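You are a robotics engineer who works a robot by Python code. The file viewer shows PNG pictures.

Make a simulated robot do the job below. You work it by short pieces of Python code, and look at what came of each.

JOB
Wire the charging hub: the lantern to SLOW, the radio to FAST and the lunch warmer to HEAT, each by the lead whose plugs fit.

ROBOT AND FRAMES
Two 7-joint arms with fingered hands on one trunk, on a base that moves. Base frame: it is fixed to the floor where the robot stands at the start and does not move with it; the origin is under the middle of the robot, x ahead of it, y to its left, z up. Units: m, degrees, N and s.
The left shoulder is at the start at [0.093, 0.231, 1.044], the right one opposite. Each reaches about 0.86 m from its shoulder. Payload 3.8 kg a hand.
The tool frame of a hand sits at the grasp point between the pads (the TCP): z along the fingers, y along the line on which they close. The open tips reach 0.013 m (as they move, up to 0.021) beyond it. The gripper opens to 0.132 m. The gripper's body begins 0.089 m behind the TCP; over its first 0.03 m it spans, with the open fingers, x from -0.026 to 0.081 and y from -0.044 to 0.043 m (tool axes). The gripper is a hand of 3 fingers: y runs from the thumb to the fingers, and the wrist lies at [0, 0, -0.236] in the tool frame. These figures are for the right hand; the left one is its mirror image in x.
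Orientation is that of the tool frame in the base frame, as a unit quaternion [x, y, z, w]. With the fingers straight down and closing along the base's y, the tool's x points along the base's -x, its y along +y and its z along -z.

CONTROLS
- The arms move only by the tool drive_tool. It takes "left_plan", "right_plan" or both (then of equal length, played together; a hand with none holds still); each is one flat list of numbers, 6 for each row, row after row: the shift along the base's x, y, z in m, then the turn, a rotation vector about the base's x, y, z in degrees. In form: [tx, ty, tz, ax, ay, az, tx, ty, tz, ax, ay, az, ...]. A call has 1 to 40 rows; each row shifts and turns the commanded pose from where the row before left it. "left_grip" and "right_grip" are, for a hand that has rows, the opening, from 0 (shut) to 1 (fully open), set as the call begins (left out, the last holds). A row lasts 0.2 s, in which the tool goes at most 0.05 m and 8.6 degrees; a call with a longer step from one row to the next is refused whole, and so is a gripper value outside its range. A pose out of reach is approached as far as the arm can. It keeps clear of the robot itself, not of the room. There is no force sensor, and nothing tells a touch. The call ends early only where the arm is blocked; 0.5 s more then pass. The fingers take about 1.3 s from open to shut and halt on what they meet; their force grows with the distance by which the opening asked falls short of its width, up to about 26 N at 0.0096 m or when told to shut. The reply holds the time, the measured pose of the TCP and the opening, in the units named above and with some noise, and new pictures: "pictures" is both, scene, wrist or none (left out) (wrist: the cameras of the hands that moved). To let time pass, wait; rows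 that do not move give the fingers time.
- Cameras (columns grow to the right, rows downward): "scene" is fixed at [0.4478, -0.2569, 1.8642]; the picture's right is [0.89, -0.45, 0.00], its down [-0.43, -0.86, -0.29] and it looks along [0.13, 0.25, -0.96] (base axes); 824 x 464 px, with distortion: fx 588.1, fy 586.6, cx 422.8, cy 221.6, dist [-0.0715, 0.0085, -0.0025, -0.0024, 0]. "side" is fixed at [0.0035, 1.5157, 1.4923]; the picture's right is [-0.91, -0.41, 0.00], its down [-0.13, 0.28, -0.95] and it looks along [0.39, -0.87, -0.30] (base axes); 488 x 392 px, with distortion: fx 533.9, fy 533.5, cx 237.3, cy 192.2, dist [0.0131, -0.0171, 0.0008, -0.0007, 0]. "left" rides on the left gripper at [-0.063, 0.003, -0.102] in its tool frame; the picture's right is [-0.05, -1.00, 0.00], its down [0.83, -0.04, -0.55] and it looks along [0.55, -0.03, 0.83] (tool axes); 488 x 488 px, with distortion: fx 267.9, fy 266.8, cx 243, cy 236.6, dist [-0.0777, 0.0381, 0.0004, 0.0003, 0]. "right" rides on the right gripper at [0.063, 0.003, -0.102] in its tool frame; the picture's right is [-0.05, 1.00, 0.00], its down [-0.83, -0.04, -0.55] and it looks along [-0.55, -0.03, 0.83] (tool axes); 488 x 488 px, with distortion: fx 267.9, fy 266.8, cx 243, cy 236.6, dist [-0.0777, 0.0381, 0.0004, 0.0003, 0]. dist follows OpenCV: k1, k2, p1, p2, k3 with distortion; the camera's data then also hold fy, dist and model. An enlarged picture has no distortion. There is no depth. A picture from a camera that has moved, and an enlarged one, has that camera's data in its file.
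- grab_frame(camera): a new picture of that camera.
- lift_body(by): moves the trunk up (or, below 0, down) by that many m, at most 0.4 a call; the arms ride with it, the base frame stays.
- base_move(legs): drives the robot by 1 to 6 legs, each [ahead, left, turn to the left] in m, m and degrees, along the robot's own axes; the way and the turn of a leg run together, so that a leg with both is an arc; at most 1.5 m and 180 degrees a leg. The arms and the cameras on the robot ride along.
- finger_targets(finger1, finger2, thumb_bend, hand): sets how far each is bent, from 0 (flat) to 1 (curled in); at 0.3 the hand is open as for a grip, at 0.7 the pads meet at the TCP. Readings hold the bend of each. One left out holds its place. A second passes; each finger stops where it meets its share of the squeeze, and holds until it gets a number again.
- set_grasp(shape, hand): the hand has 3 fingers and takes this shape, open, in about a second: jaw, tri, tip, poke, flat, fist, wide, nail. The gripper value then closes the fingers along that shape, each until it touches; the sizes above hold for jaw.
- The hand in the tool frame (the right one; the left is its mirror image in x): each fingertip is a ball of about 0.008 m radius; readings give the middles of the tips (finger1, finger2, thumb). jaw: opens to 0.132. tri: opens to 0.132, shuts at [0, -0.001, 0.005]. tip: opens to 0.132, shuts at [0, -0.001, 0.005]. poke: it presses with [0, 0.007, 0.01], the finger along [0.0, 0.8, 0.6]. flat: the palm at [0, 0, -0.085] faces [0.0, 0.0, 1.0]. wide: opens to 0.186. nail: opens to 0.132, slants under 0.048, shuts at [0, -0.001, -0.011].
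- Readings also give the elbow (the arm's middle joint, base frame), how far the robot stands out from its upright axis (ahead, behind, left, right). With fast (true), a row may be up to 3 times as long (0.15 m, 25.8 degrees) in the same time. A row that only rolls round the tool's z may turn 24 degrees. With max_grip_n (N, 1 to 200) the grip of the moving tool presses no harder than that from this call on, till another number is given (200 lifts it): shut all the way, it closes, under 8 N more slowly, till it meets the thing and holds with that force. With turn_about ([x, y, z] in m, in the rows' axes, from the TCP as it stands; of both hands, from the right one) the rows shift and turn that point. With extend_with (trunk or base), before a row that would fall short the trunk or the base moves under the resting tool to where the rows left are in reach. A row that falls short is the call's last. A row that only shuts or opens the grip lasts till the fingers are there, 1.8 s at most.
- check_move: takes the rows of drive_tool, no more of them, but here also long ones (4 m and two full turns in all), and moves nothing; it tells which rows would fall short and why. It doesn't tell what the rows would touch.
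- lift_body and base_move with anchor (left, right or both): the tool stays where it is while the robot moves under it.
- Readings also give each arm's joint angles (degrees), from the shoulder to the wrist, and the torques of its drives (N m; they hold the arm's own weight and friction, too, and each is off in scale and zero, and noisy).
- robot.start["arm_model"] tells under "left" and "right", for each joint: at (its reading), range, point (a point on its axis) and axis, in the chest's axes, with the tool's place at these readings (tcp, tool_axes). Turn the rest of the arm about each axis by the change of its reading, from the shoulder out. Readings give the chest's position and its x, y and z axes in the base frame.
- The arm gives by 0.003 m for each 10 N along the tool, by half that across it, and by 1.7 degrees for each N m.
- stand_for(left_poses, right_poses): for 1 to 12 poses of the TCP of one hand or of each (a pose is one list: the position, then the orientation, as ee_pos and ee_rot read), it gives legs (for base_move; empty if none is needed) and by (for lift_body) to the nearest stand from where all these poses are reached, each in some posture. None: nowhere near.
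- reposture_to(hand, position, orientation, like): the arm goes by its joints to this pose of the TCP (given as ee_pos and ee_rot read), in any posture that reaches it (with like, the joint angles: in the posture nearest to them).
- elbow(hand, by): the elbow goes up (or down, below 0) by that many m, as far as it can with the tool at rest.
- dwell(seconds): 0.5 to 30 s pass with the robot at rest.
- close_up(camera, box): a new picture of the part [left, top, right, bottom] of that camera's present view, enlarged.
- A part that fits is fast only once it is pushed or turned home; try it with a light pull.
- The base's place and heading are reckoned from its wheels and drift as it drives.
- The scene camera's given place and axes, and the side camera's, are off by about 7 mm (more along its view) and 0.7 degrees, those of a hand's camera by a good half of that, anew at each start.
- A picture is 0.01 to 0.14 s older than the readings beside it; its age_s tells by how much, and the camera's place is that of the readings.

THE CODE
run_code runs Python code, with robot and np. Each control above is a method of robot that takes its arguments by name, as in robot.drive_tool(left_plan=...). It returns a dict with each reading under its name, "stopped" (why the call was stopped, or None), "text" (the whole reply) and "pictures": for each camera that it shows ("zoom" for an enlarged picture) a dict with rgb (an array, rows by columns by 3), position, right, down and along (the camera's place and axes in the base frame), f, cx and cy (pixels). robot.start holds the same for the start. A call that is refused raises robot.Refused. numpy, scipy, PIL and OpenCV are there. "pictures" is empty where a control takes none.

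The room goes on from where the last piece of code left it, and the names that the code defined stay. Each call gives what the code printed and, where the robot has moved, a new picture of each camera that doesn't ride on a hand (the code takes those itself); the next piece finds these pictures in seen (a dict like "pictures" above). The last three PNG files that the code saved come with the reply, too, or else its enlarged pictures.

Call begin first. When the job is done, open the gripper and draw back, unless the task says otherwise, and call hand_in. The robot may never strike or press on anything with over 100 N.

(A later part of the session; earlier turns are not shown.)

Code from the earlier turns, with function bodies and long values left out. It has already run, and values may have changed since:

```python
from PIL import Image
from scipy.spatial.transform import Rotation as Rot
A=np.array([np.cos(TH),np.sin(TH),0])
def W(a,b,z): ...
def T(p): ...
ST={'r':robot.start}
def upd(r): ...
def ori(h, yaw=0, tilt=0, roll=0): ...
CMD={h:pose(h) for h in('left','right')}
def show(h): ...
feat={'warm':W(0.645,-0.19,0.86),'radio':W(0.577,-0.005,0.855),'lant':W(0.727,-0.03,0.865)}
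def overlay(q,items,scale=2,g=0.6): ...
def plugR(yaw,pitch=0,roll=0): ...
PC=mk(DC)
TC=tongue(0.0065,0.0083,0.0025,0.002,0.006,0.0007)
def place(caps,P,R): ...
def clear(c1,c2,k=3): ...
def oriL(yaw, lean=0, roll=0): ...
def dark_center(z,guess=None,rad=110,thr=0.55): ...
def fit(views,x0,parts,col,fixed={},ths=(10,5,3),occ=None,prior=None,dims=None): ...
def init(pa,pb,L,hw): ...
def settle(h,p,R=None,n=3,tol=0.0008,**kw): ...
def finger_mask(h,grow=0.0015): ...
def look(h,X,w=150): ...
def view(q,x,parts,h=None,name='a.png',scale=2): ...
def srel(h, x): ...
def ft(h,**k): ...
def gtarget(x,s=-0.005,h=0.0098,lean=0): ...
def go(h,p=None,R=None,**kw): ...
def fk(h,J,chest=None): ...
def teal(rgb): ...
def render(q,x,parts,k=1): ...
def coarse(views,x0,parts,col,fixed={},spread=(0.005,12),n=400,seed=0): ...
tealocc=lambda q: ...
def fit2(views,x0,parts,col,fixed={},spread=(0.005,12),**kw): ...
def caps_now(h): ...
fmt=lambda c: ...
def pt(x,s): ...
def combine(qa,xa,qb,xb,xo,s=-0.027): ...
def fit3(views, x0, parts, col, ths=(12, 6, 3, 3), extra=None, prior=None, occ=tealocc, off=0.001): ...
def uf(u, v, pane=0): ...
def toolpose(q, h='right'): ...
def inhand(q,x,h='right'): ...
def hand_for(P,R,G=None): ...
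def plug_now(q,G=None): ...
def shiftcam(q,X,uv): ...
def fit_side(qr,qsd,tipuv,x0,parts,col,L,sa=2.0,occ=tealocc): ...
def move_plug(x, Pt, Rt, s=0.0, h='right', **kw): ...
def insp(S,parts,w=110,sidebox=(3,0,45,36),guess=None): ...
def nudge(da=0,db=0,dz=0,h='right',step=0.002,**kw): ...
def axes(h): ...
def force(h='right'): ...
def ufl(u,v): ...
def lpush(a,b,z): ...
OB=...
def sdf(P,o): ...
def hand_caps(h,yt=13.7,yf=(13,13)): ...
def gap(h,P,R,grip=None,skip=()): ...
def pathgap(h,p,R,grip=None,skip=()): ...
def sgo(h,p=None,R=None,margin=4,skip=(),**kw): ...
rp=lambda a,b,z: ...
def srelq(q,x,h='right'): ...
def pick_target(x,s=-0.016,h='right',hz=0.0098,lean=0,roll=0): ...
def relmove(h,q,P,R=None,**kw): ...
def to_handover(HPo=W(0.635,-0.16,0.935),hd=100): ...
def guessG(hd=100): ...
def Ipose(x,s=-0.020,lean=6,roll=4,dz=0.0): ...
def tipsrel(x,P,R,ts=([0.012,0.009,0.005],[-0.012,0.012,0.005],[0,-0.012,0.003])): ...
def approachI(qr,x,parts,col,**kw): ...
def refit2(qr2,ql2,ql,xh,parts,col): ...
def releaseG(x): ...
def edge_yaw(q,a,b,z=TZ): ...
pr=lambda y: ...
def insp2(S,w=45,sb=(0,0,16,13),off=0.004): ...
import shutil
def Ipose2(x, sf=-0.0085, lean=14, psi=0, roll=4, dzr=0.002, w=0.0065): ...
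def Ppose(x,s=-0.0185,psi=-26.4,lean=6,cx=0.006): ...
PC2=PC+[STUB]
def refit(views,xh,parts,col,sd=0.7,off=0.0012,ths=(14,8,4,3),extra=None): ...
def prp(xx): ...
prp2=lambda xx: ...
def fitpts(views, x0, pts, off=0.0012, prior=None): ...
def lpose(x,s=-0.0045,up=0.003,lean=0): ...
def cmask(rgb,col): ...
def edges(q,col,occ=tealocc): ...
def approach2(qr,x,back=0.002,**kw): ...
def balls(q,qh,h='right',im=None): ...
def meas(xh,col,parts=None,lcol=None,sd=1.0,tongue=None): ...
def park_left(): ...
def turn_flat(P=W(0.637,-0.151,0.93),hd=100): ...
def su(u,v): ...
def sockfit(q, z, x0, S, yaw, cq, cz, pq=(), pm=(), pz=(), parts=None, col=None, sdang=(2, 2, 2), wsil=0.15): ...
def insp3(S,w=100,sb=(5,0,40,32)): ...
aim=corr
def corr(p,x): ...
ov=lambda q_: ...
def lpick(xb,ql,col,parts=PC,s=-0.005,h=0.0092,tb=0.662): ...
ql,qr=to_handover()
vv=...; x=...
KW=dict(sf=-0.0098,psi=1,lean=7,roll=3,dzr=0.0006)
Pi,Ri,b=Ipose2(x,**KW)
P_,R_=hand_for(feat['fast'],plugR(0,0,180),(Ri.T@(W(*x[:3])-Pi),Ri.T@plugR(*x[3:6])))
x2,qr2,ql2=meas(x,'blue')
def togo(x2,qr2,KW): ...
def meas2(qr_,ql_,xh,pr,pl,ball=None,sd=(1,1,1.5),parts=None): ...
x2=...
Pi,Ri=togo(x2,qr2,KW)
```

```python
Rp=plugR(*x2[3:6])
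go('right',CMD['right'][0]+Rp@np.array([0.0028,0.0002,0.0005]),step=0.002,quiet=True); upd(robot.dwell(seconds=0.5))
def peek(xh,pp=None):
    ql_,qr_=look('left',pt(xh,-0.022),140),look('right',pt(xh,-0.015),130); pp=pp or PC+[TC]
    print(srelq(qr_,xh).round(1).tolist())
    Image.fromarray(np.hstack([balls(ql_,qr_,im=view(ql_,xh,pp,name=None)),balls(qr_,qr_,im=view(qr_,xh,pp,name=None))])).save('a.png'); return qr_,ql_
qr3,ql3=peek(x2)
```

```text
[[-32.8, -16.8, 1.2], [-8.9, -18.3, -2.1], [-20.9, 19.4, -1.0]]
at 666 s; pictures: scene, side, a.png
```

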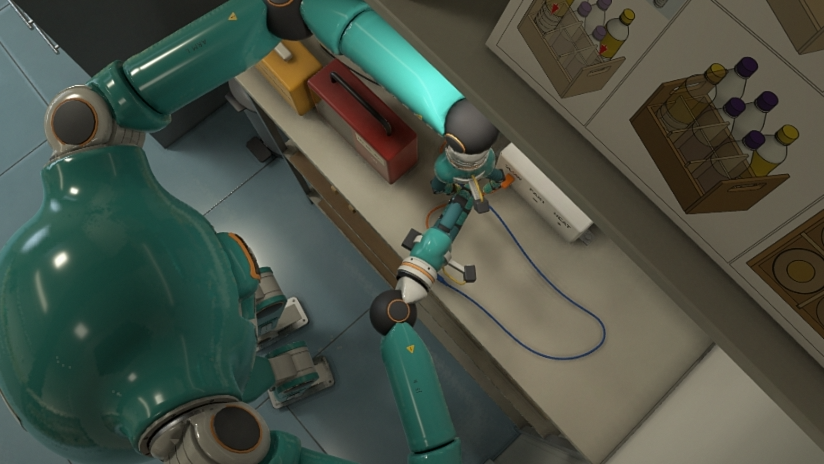

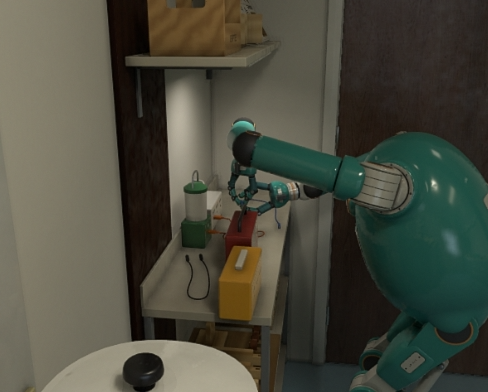

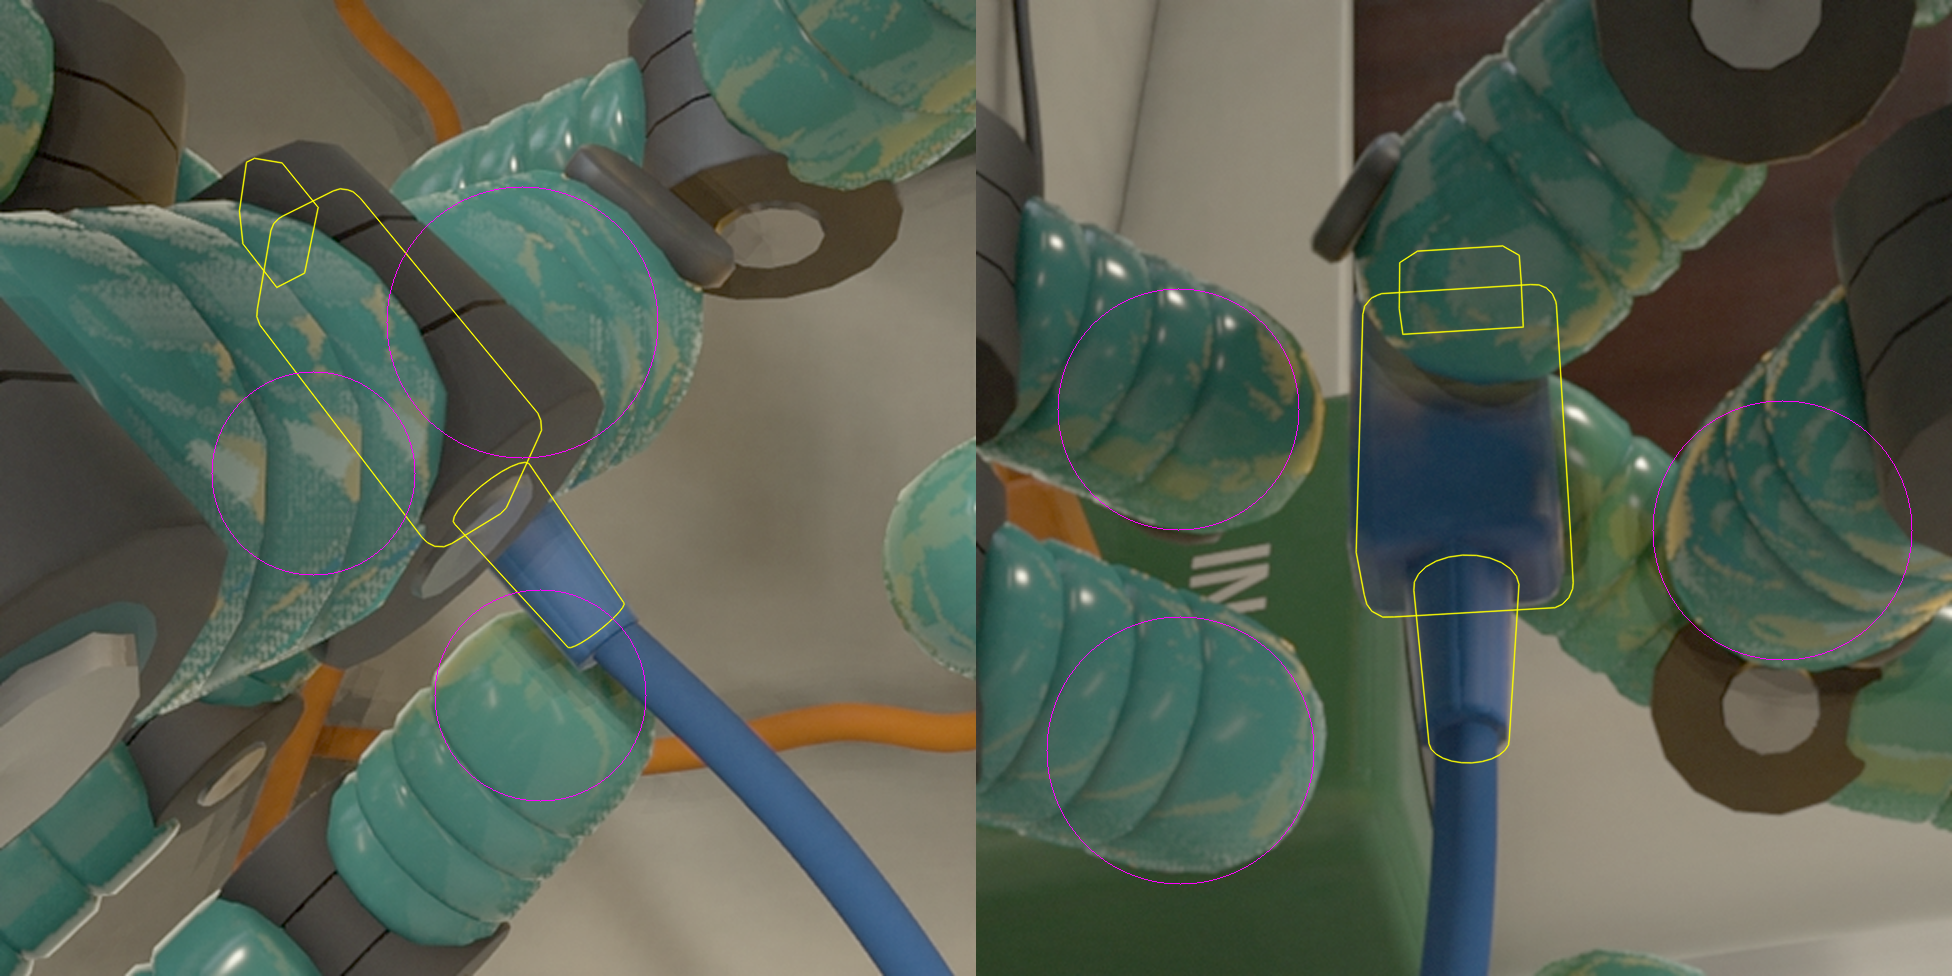

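```python
go('right',grip=0,max_grip_n=12,quiet=True); upd(robot.dwell(seconds=0.6)); print(ST['r']['right_fingertips'],ST['r']['right_bend'])
ql,qr=releaseG(x2)
x7=x2.copy()
Image.fromarray(np.hstack([view(ql,None,None,name=None),view(qr,None,None,name=None)])).save('a.png')
```

```text
[[0.0118, 0.0093, 0.0052], [-0.0113, 0.0124, 0.0056], [-0.0006, -0.0128, 0.0035]] [0.69, 0.67, 0.68]
left tips [[-0.0127, 0.046, 0.0041], [0.0116, 0.0215, 0.0046], [-0.0005, -0.024, 0.0045]] bend [0.47, 0.62, 0.6] 0.0557
[[0.0118, 0.0093, 0.0052], [-0.0113, 0.0124, 0.0056], [-0.0006, -0.0128, 0.0035]]
[[(4.4, 'f20', 'th0')], [(3.5, 'f20', 'th0')], [(3.7, 'f20', 'th0')], [(7.7, 'f20', 'th0')], [(14.7, 'f20', 'th0')]]
at 673 s; pictures: scene, side, a.png
```

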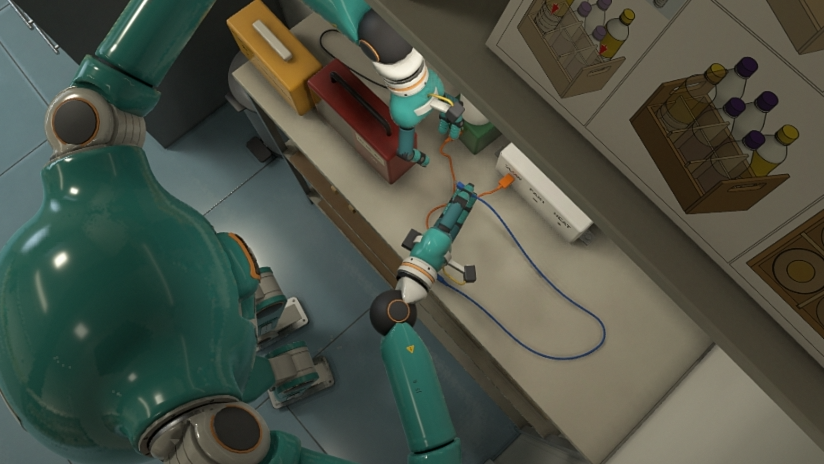

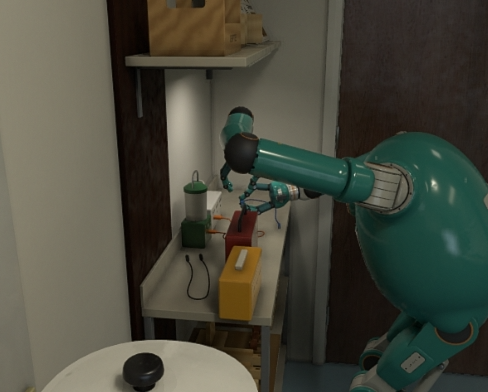

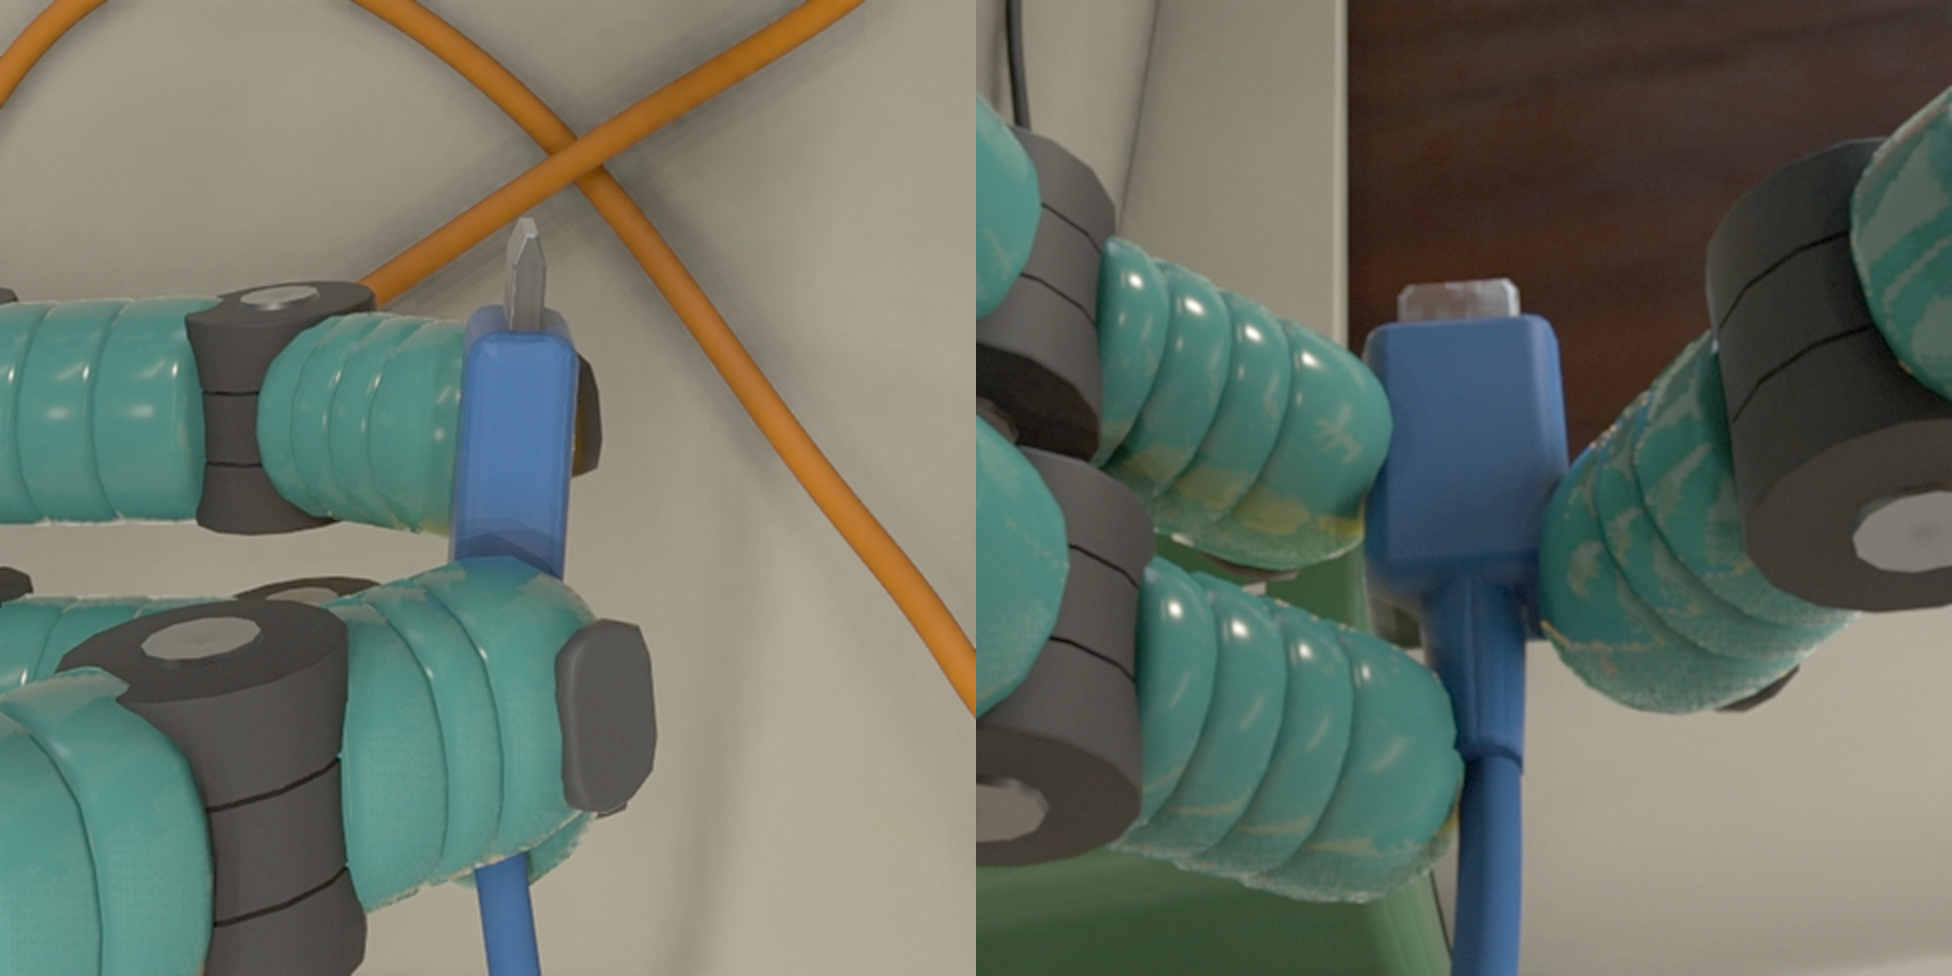

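```python
def inhand_pts(qr,ql,x0,pr,pl,pp=None,off=0.001,sd=(4,4,2)):
    x0=np.array(x0,float)
    xx,vv=fitpts([qr,ql],x0,[(0,l,uf(*uv,1)) for l,uv in pr]+[(1,l,uf(*uv)) for l,uv in pl],off=off,prior=lambda y:(y[3:6]-x0[3:6])/np.array(sd))
    print(srelq(qr,xx).round(1).tolist()); G=inhand(qr,xx); print(G[0]*1000,'lean',np.degrees(np.arcsin(G[1][2,0])),'psi',np.degrees(np.arcsin(G[1][1,0])),'roll',np.degrees(np.arcsin(G[1][2,1]))); pp=pp or PC+[TC]
    Image.fromarray(np.hstack([balls(vv[1],qr,im=view(vv[1],xx,pp,name=None)),balls(qr,qr,im=view(qr,xx,pp,name=None))])).save('a.png')
    return xx,G
x7,GH=inhand_pts(qr,ql,x2,[((6.5,0,-0.3),(1458,282)),((-0.4,0,-3.55),(1459,319)),((-34,0,0),(1488,768)),((6,-3.6,-0.6),(1404,288)),((6,3.6,-0.6),(1513,283))],[((6.5,3,0),(529,237)),((6.5,-3,0),(526,219)),((None,6.5,0),(509,560)),((None,0,0),(500,862)),((-0.4,6.3,0),(524,337))])
```

```text
fitpts [  0.6384  -0.1497   0.9302 100.7851   2.2265  95.1885] res [-0.2 -0.6  0.1  0.1  0.1  0.4 -1.  -0.7  0.9  0.4  0.7  1.3  0.5  0.1 -1.4 -0.1  0.4  0.   0.1 -1.2 -0.9 -0.4  0.2 -0.  -0.4 -0.5] aux [ -0.9  -0.4   0.2 -14.7 -36.3] sd [0.5 0.7 0.1 0.4 0.4 1.3]
[[-33.7, -10.1, -0.1], [-10.7, -13.0, -2.8], [-21.7, 12.2, -2.1]]
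[-21.7367  -0.6722   8.9783] lean 7.202059670069176 psi 0.1364922293537478 roll -3.327046331201013
at 673 s; pictures: a.png
```

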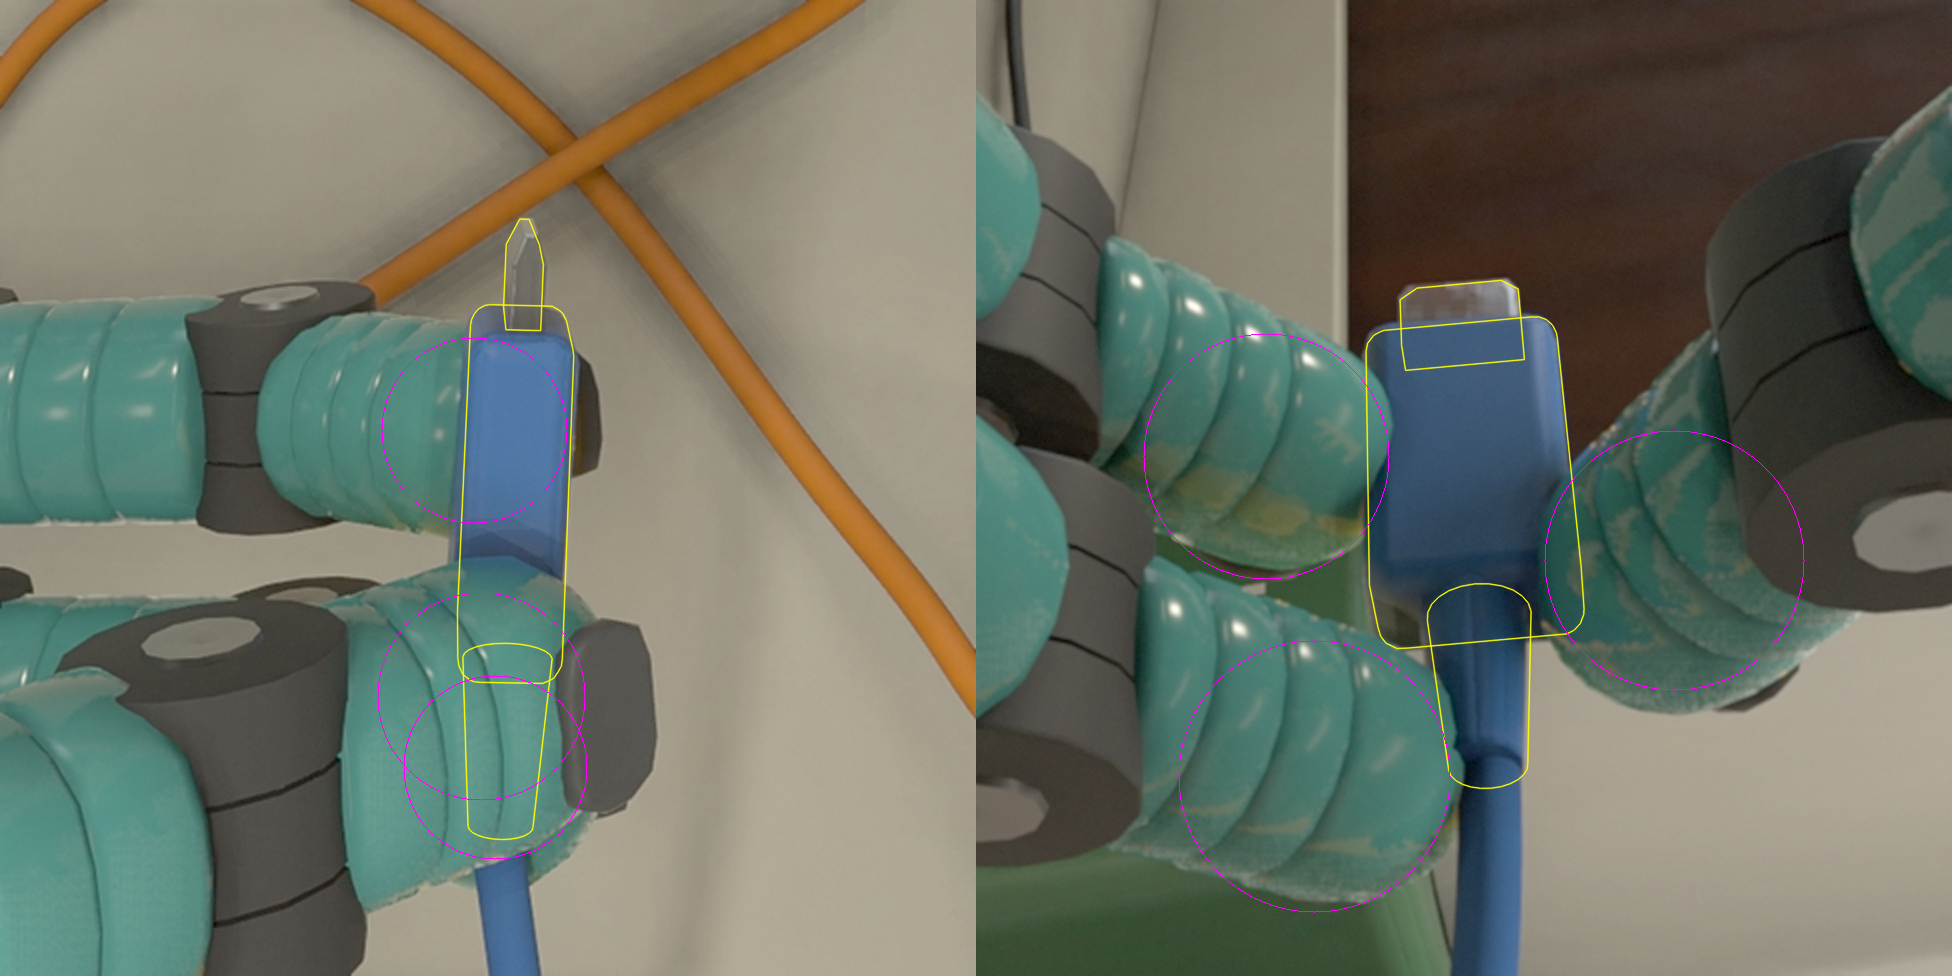

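```python
OB['plugA']=((0.722,-0.19),0,(0.02,0.0095),(0.8565,0.8665)); OB['plugL']=((0.716,-0.062),0,(0.018,0.007),(0.857,0.866))
park_left(); turn_flat()
S=feat['fast']; print(T(S))
for P,hd in [(W(0.66,-0.19,0.92),65),(W(0.69,-0.225,0.91),30),(W(0.712,-0.25,0.895),0),(S-A*0.017,0)]:
    sgo('right',*hand_for(P,plugR(hd,0,180)),step=0.012,dstep=5,quiet=True,margin=3)
show('right')
q,z=insp3(S,w=110,sb=(5,0,40,32)); x=plug_now(q); print(x.round(4))
```

```text
[ 0.7419 -0.2501  0.862 ]
right T [ 0.704  -0.252   0.8674] err mm [ 1.8 -2.2 -0.8] rot err [0.  0.5 0.2] open 0.0056 J [104.3, 44.7, -67.8, 73.9, 85.8, -85.1, -53.3] elbow [ 0.417 -0.419  1.092] stopped None
[ 0.5 -0.7]
[  0.7255  -0.2511   0.8619   0.5245  -0.3519 179.9606]
at 689 s; pictures: scene, side, a.png
```

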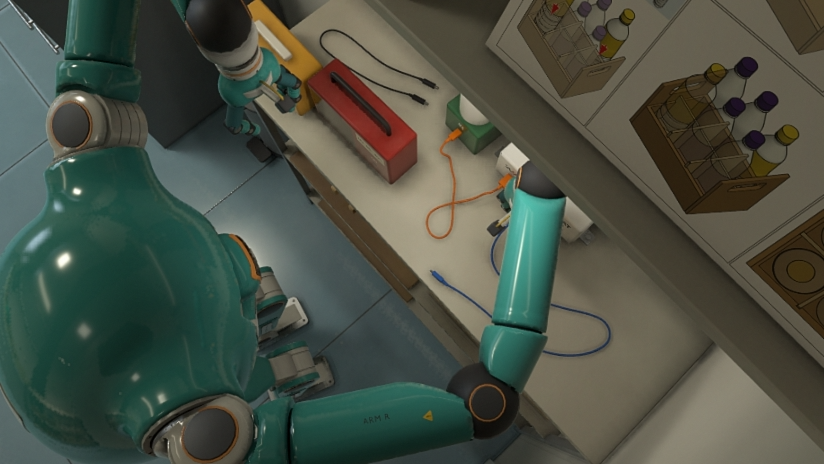

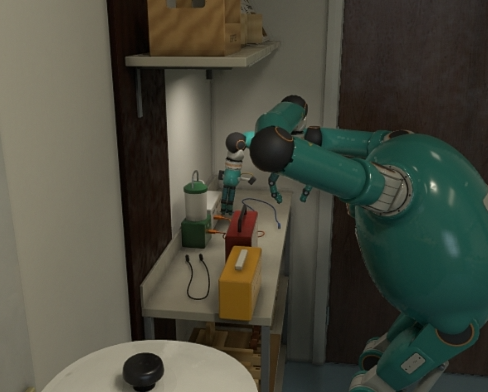

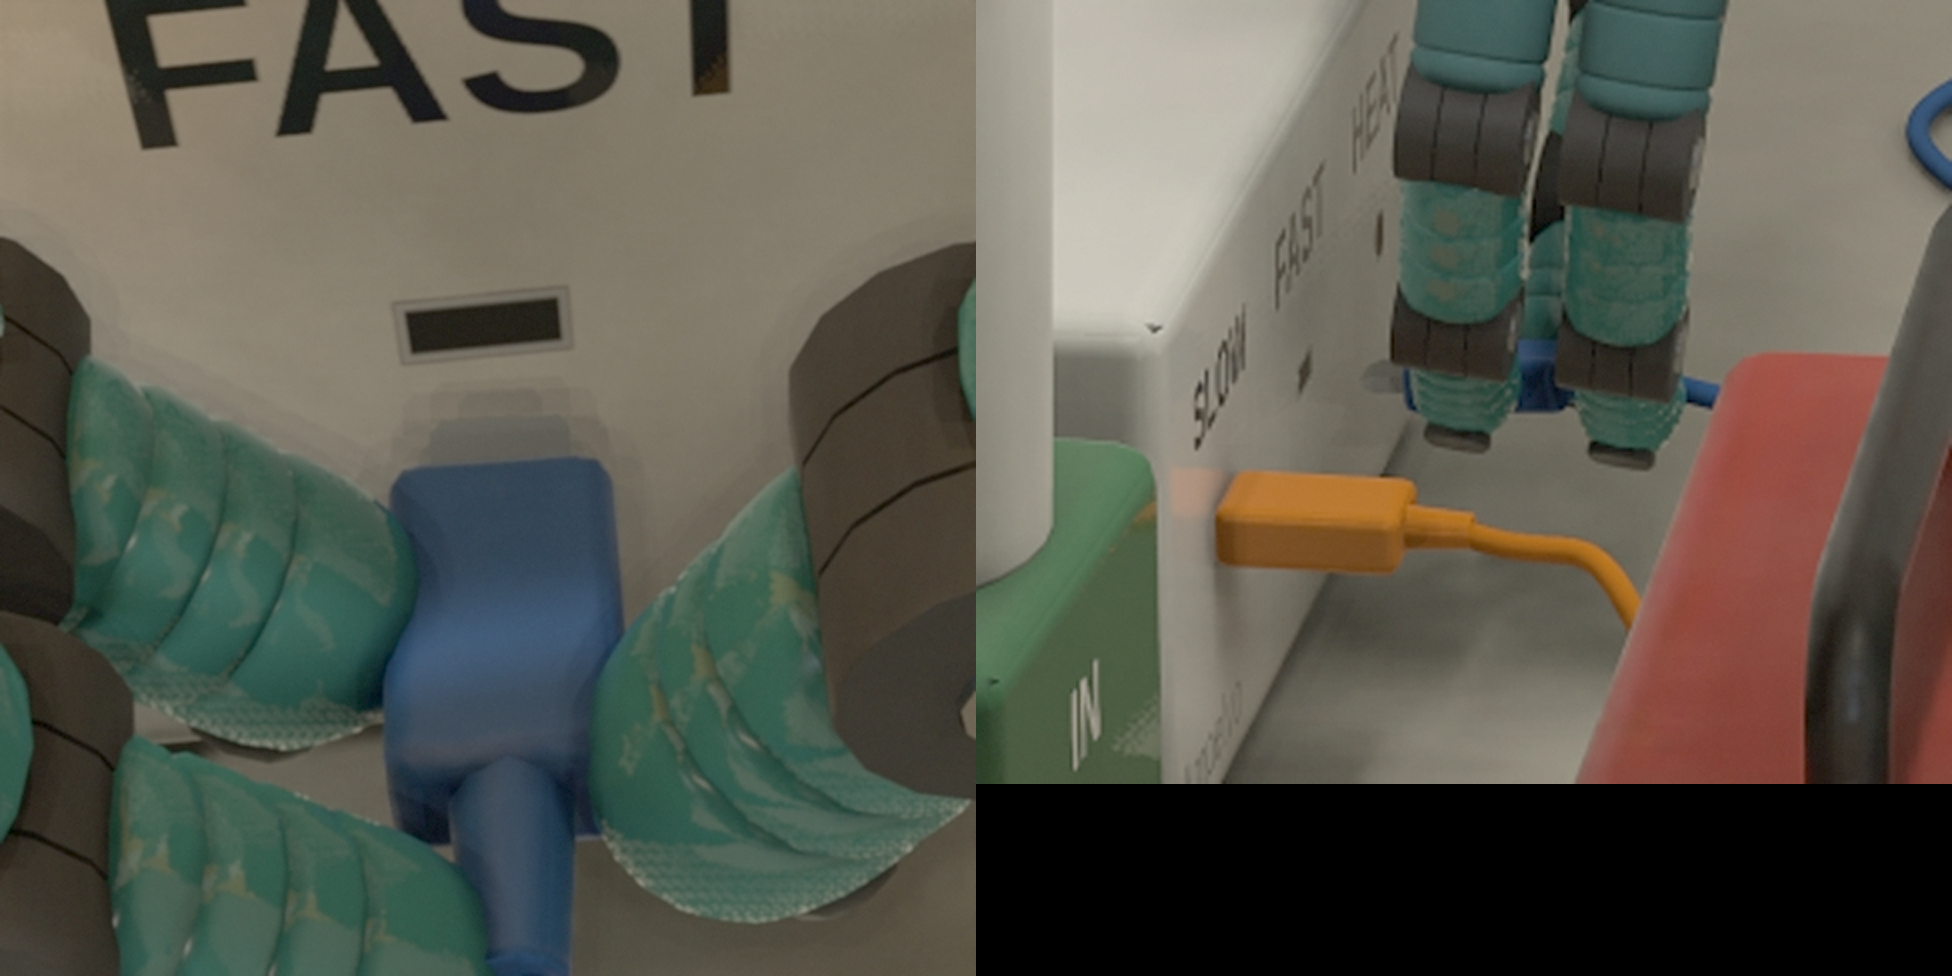

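```python
def showfit(qs,zs,xs,pp=None):
    pp=pp or PC+[TC]; im=view(qs,xs,pp,name=None); zz=overlay(zs,[(W(*xs[:3]),plugR(*xs[3:6]),pp)],scale=2)[:784]
    Image.fromarray(np.hstack([im,np.vstack([zz,np.zeros((976-zz.shape[0],zz.shape[1],3),'uint8')])])).save('a.png')
xs,qs,zs=sockfit(q,z,x,S,0,(483,325),(1305,372),pq=[((-0.4,0,-3.55),(502,462)),((-1,-5,-3.55),(420,467)),((-1,5,-3.55),(585,459)),((-34,0,0),(529,978))],pz=[((6.5,0,0),(1364,378)),((None,0,0),(1690,391))],parts=PC2,col='blue')
showfit(qs,zs,xs)
```

```text
res [ 0.4  2.2  2.7 -1.3 -1.6 -0.5  1.   0.3 -0.2 -0.2 -0.4 -0.2 -0.2  1.2]
pose [  0.727   -0.2509   0.8614   0.0973  -0.6902 182.3889] tip rel socket (in,left,up) mm [-8.33 -0.76 -0.63] sd [0.16 0.09 0.16 0.21 0.29 1.01]
at 689 s; pictures: a.png
```

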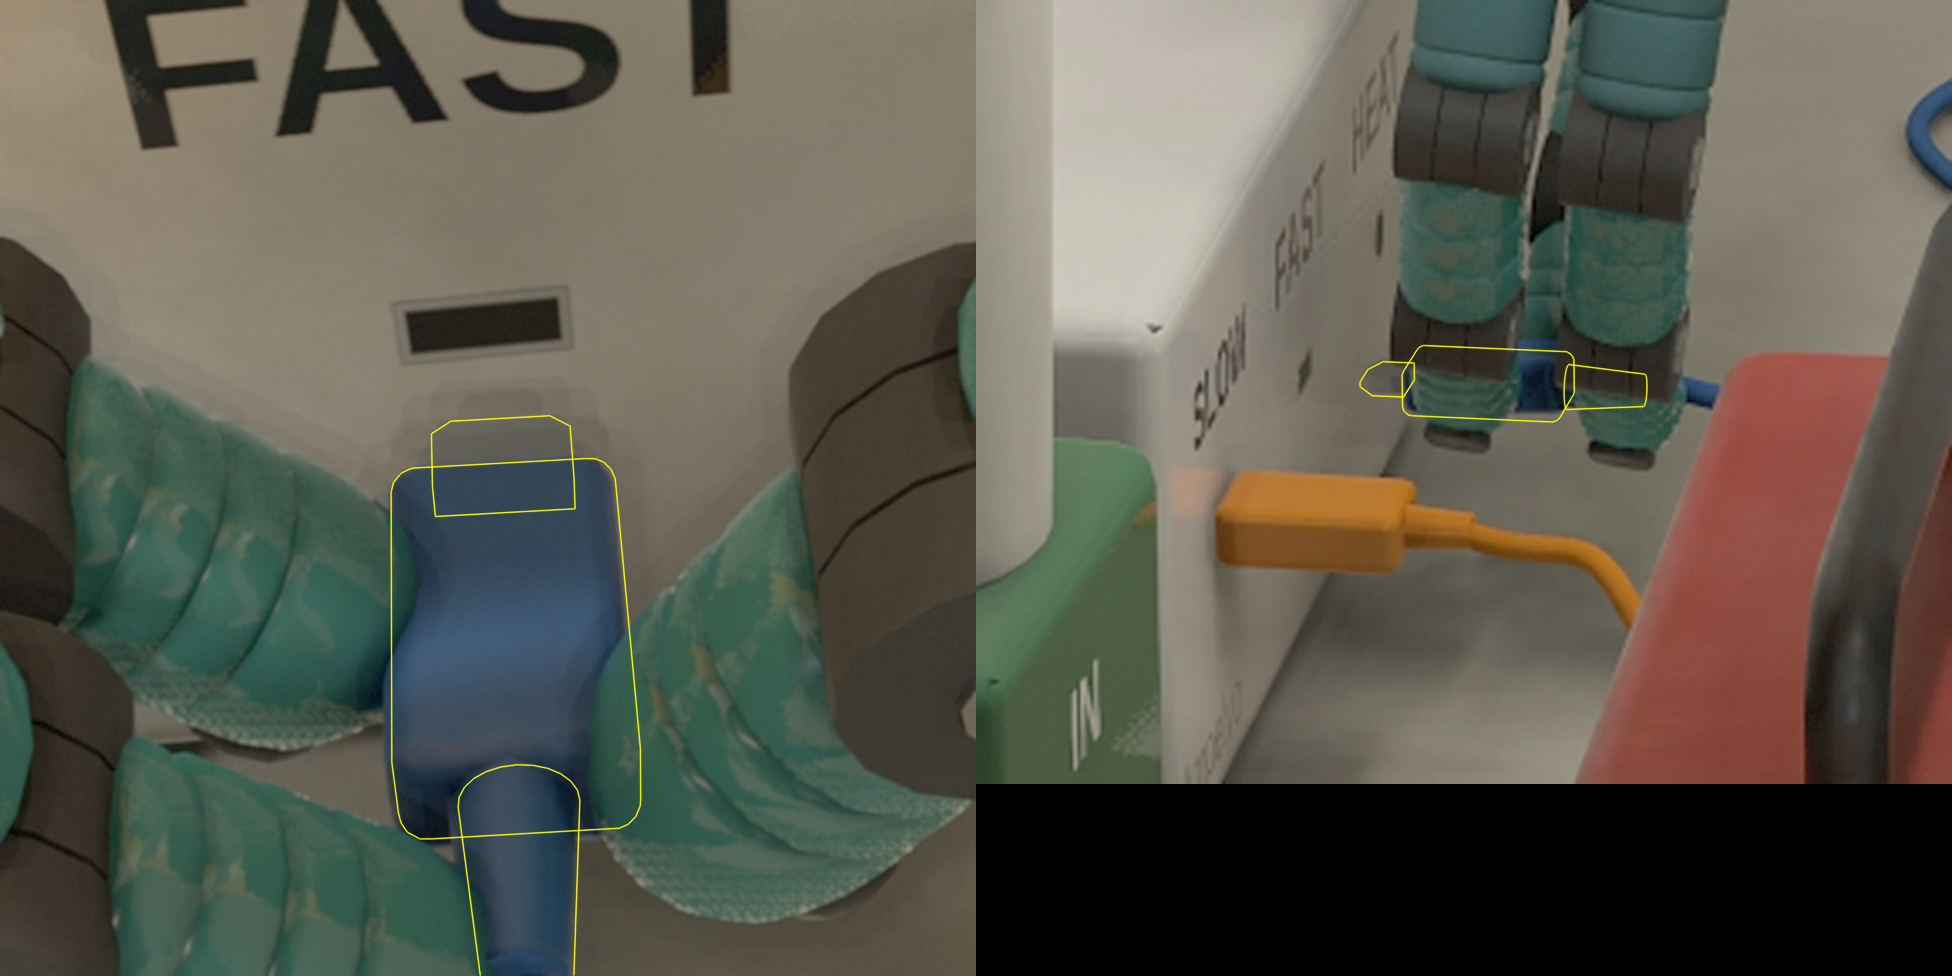

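```python
xs,qs,zs=sockfit(q,z,x,S,0,(483,325),(1305,372),pq=[((-0.4,0,-3.55),(502,462)),((-1,-5,-3.55),(420,467)),((-1,5,-3.55),(585,459))],pz=[((6.5,0,0),(1364,378)),((None,0,0),(1538,376)),((None,0,0),(1538,376))],parts=PC2,col='blue',sdang=(3,4,3))
showfit(qs,zs,xs); shutil.copy('a.png','b.png')
aim(xs,S,0,3.5)
q,z=insp3(S,w=100,sb=(5,0,32,26))
```

```text
res [ 0.4  2.4  2.7 -0.7 -1.7 -0.2  0.9  0.8 -0.5 -0.5 -0.2 -1.   0.9]
pose [  0.7267  -0.2509   0.8615   0.0555  -4.1794 182.5626] tip rel socket (in,left,up) mm [-8.67 -0.78 -0.91] sd [0.18 0.09 0.19 0.29 0.73 1.05]
[ 0.7 -0.9]
at 690 s; pictures: scene, side, b.png, a.png
```

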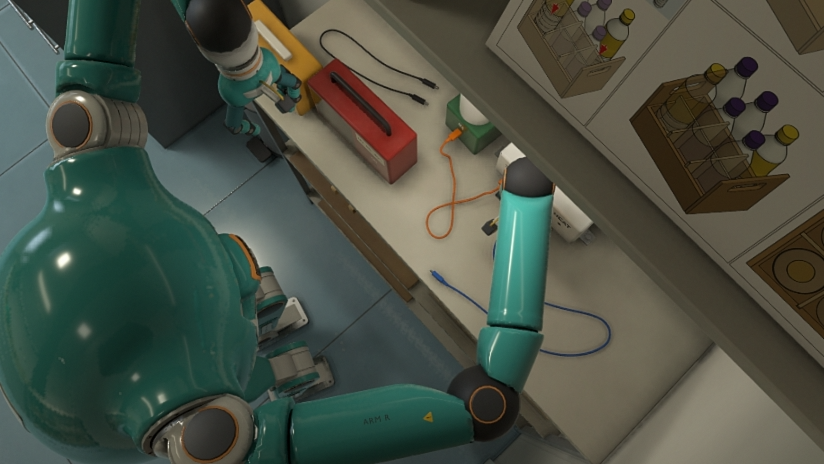

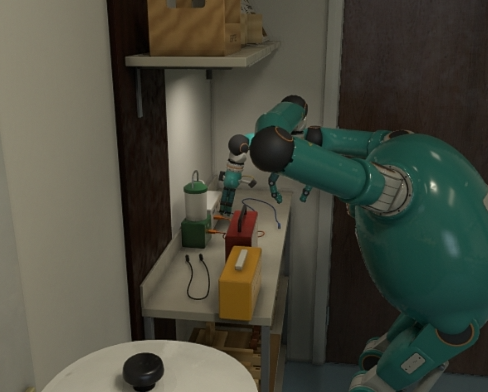

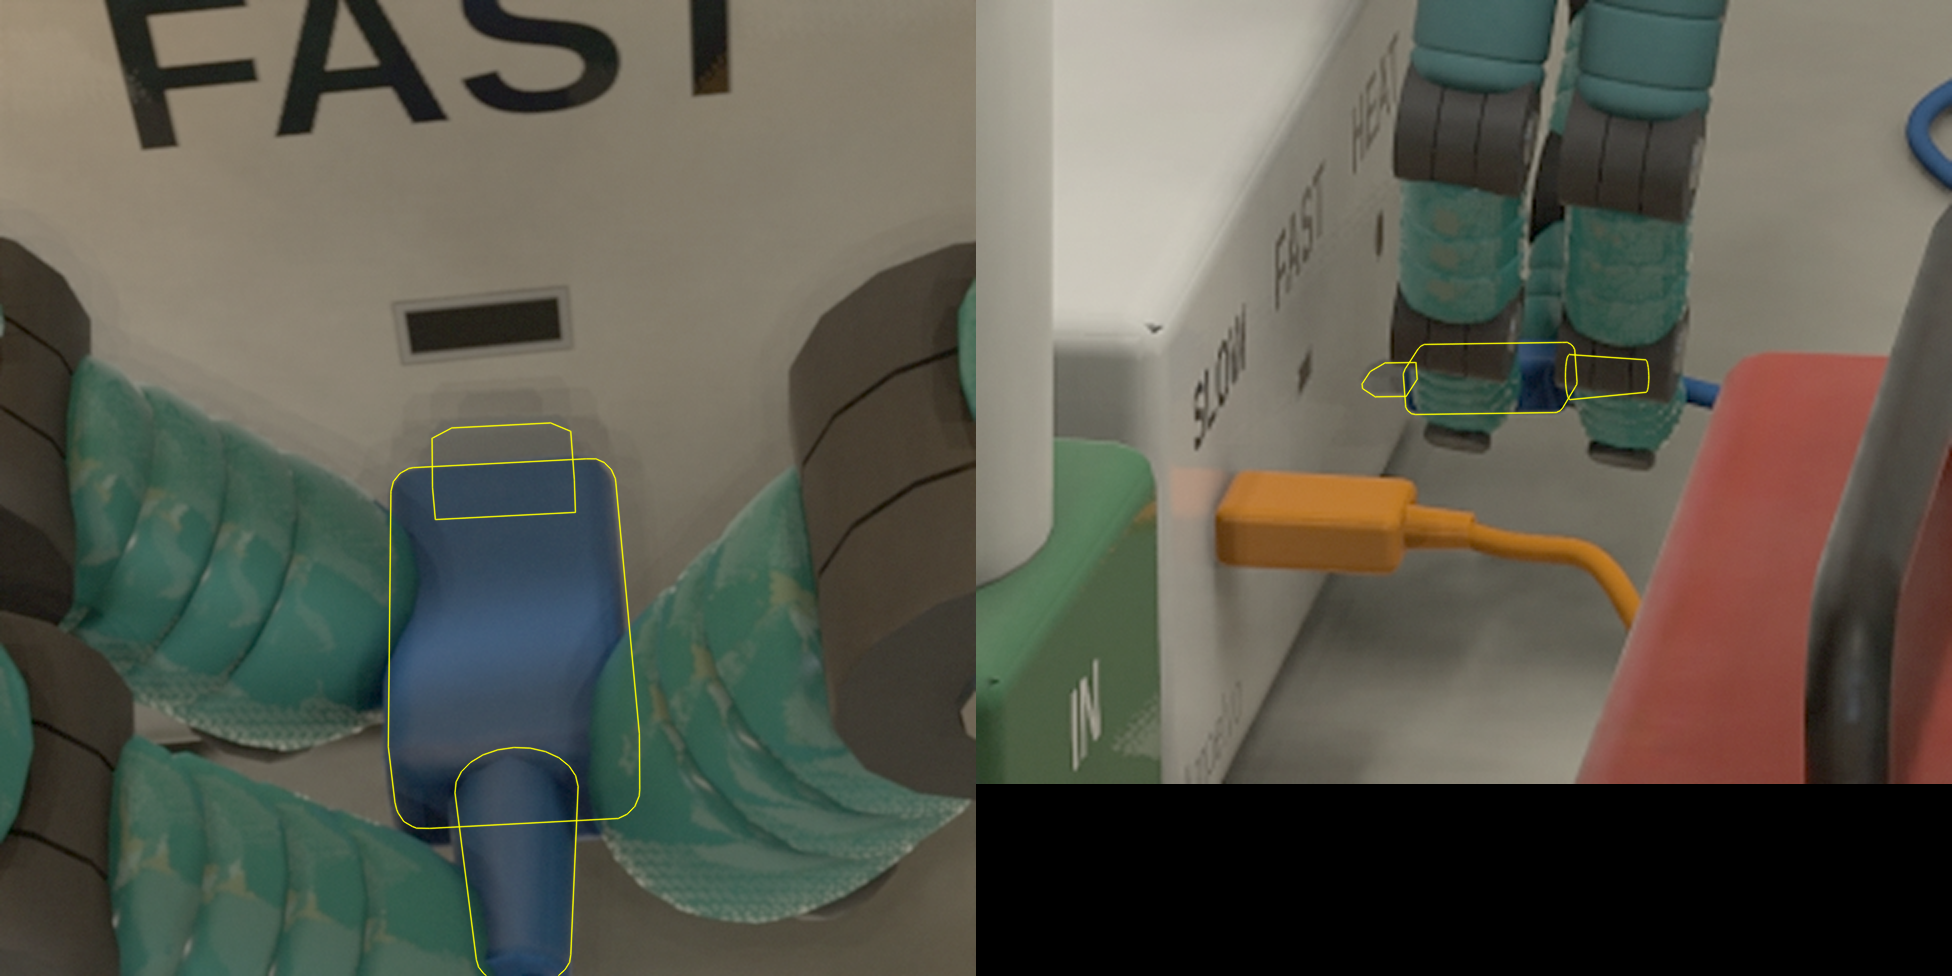

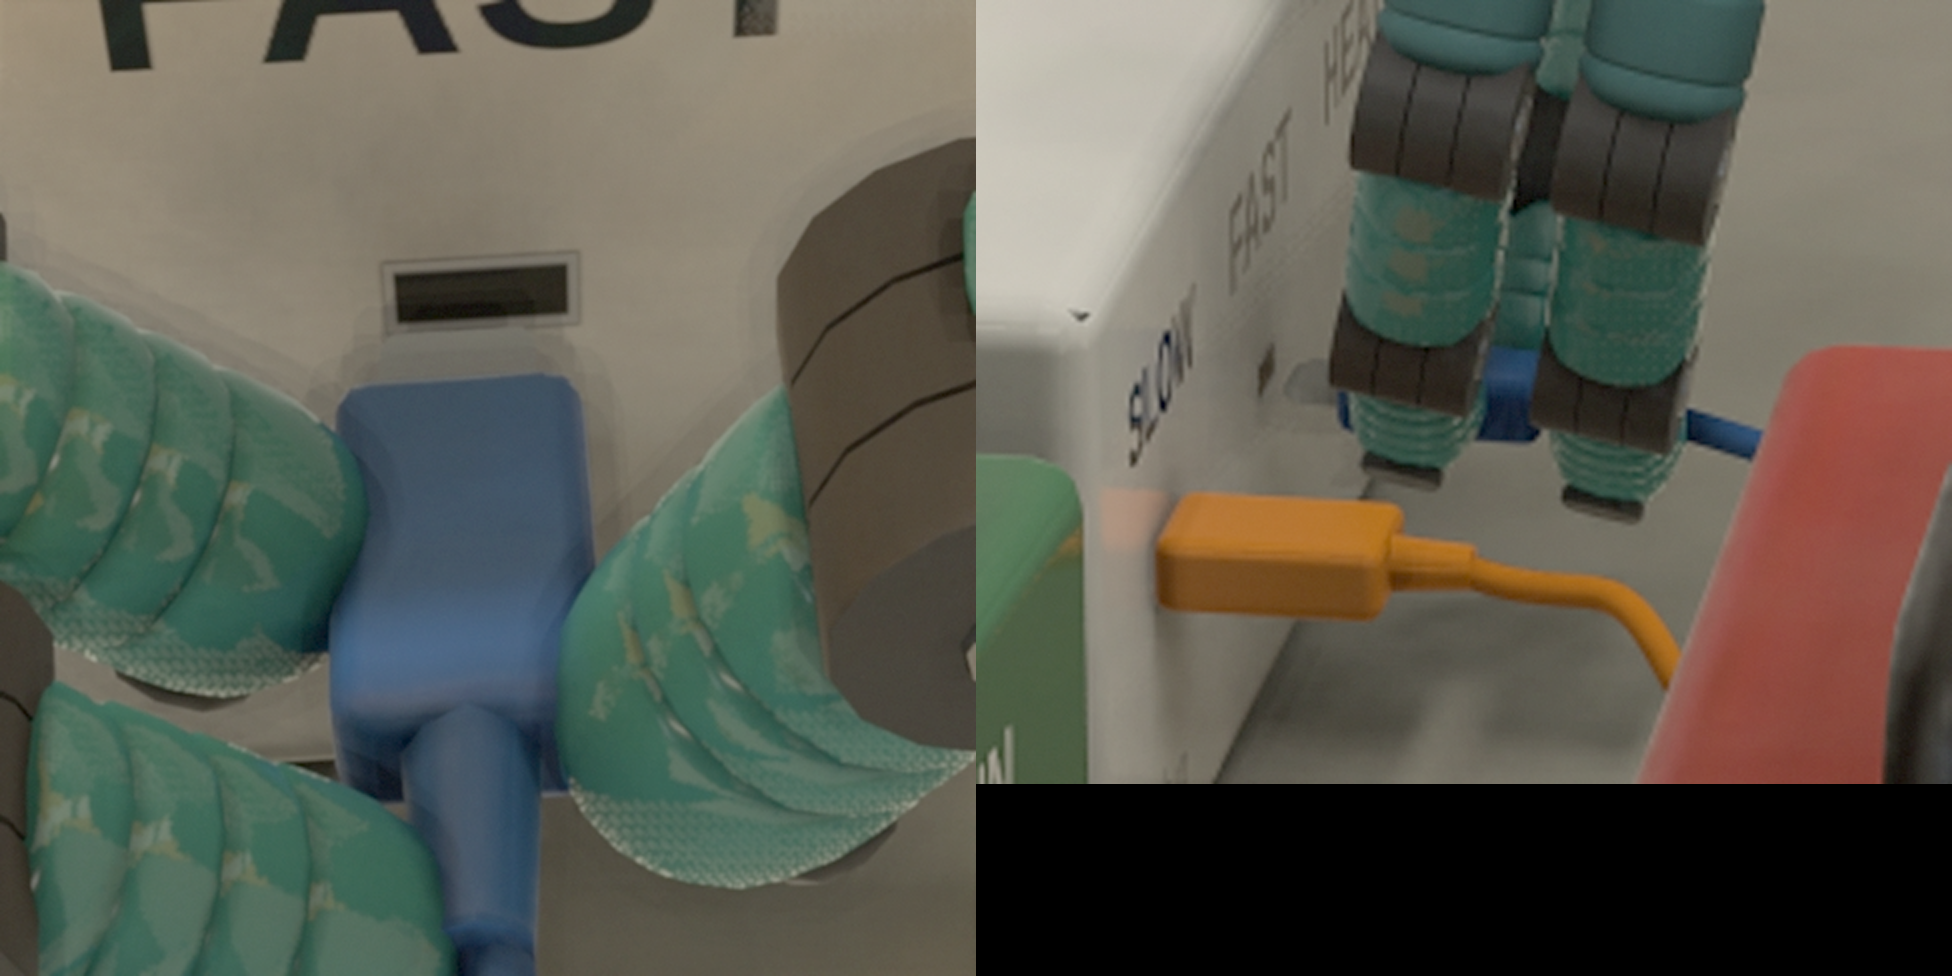

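```python
nudge(da=0.8,db=-1.2,dz=0.8,step=0.001); q,z=insp3(S,w=70,sb=(3,0,26,21))
```

```text
[ 1.  -0.8]
at 691 s; pictures: scene, side, a.png
```

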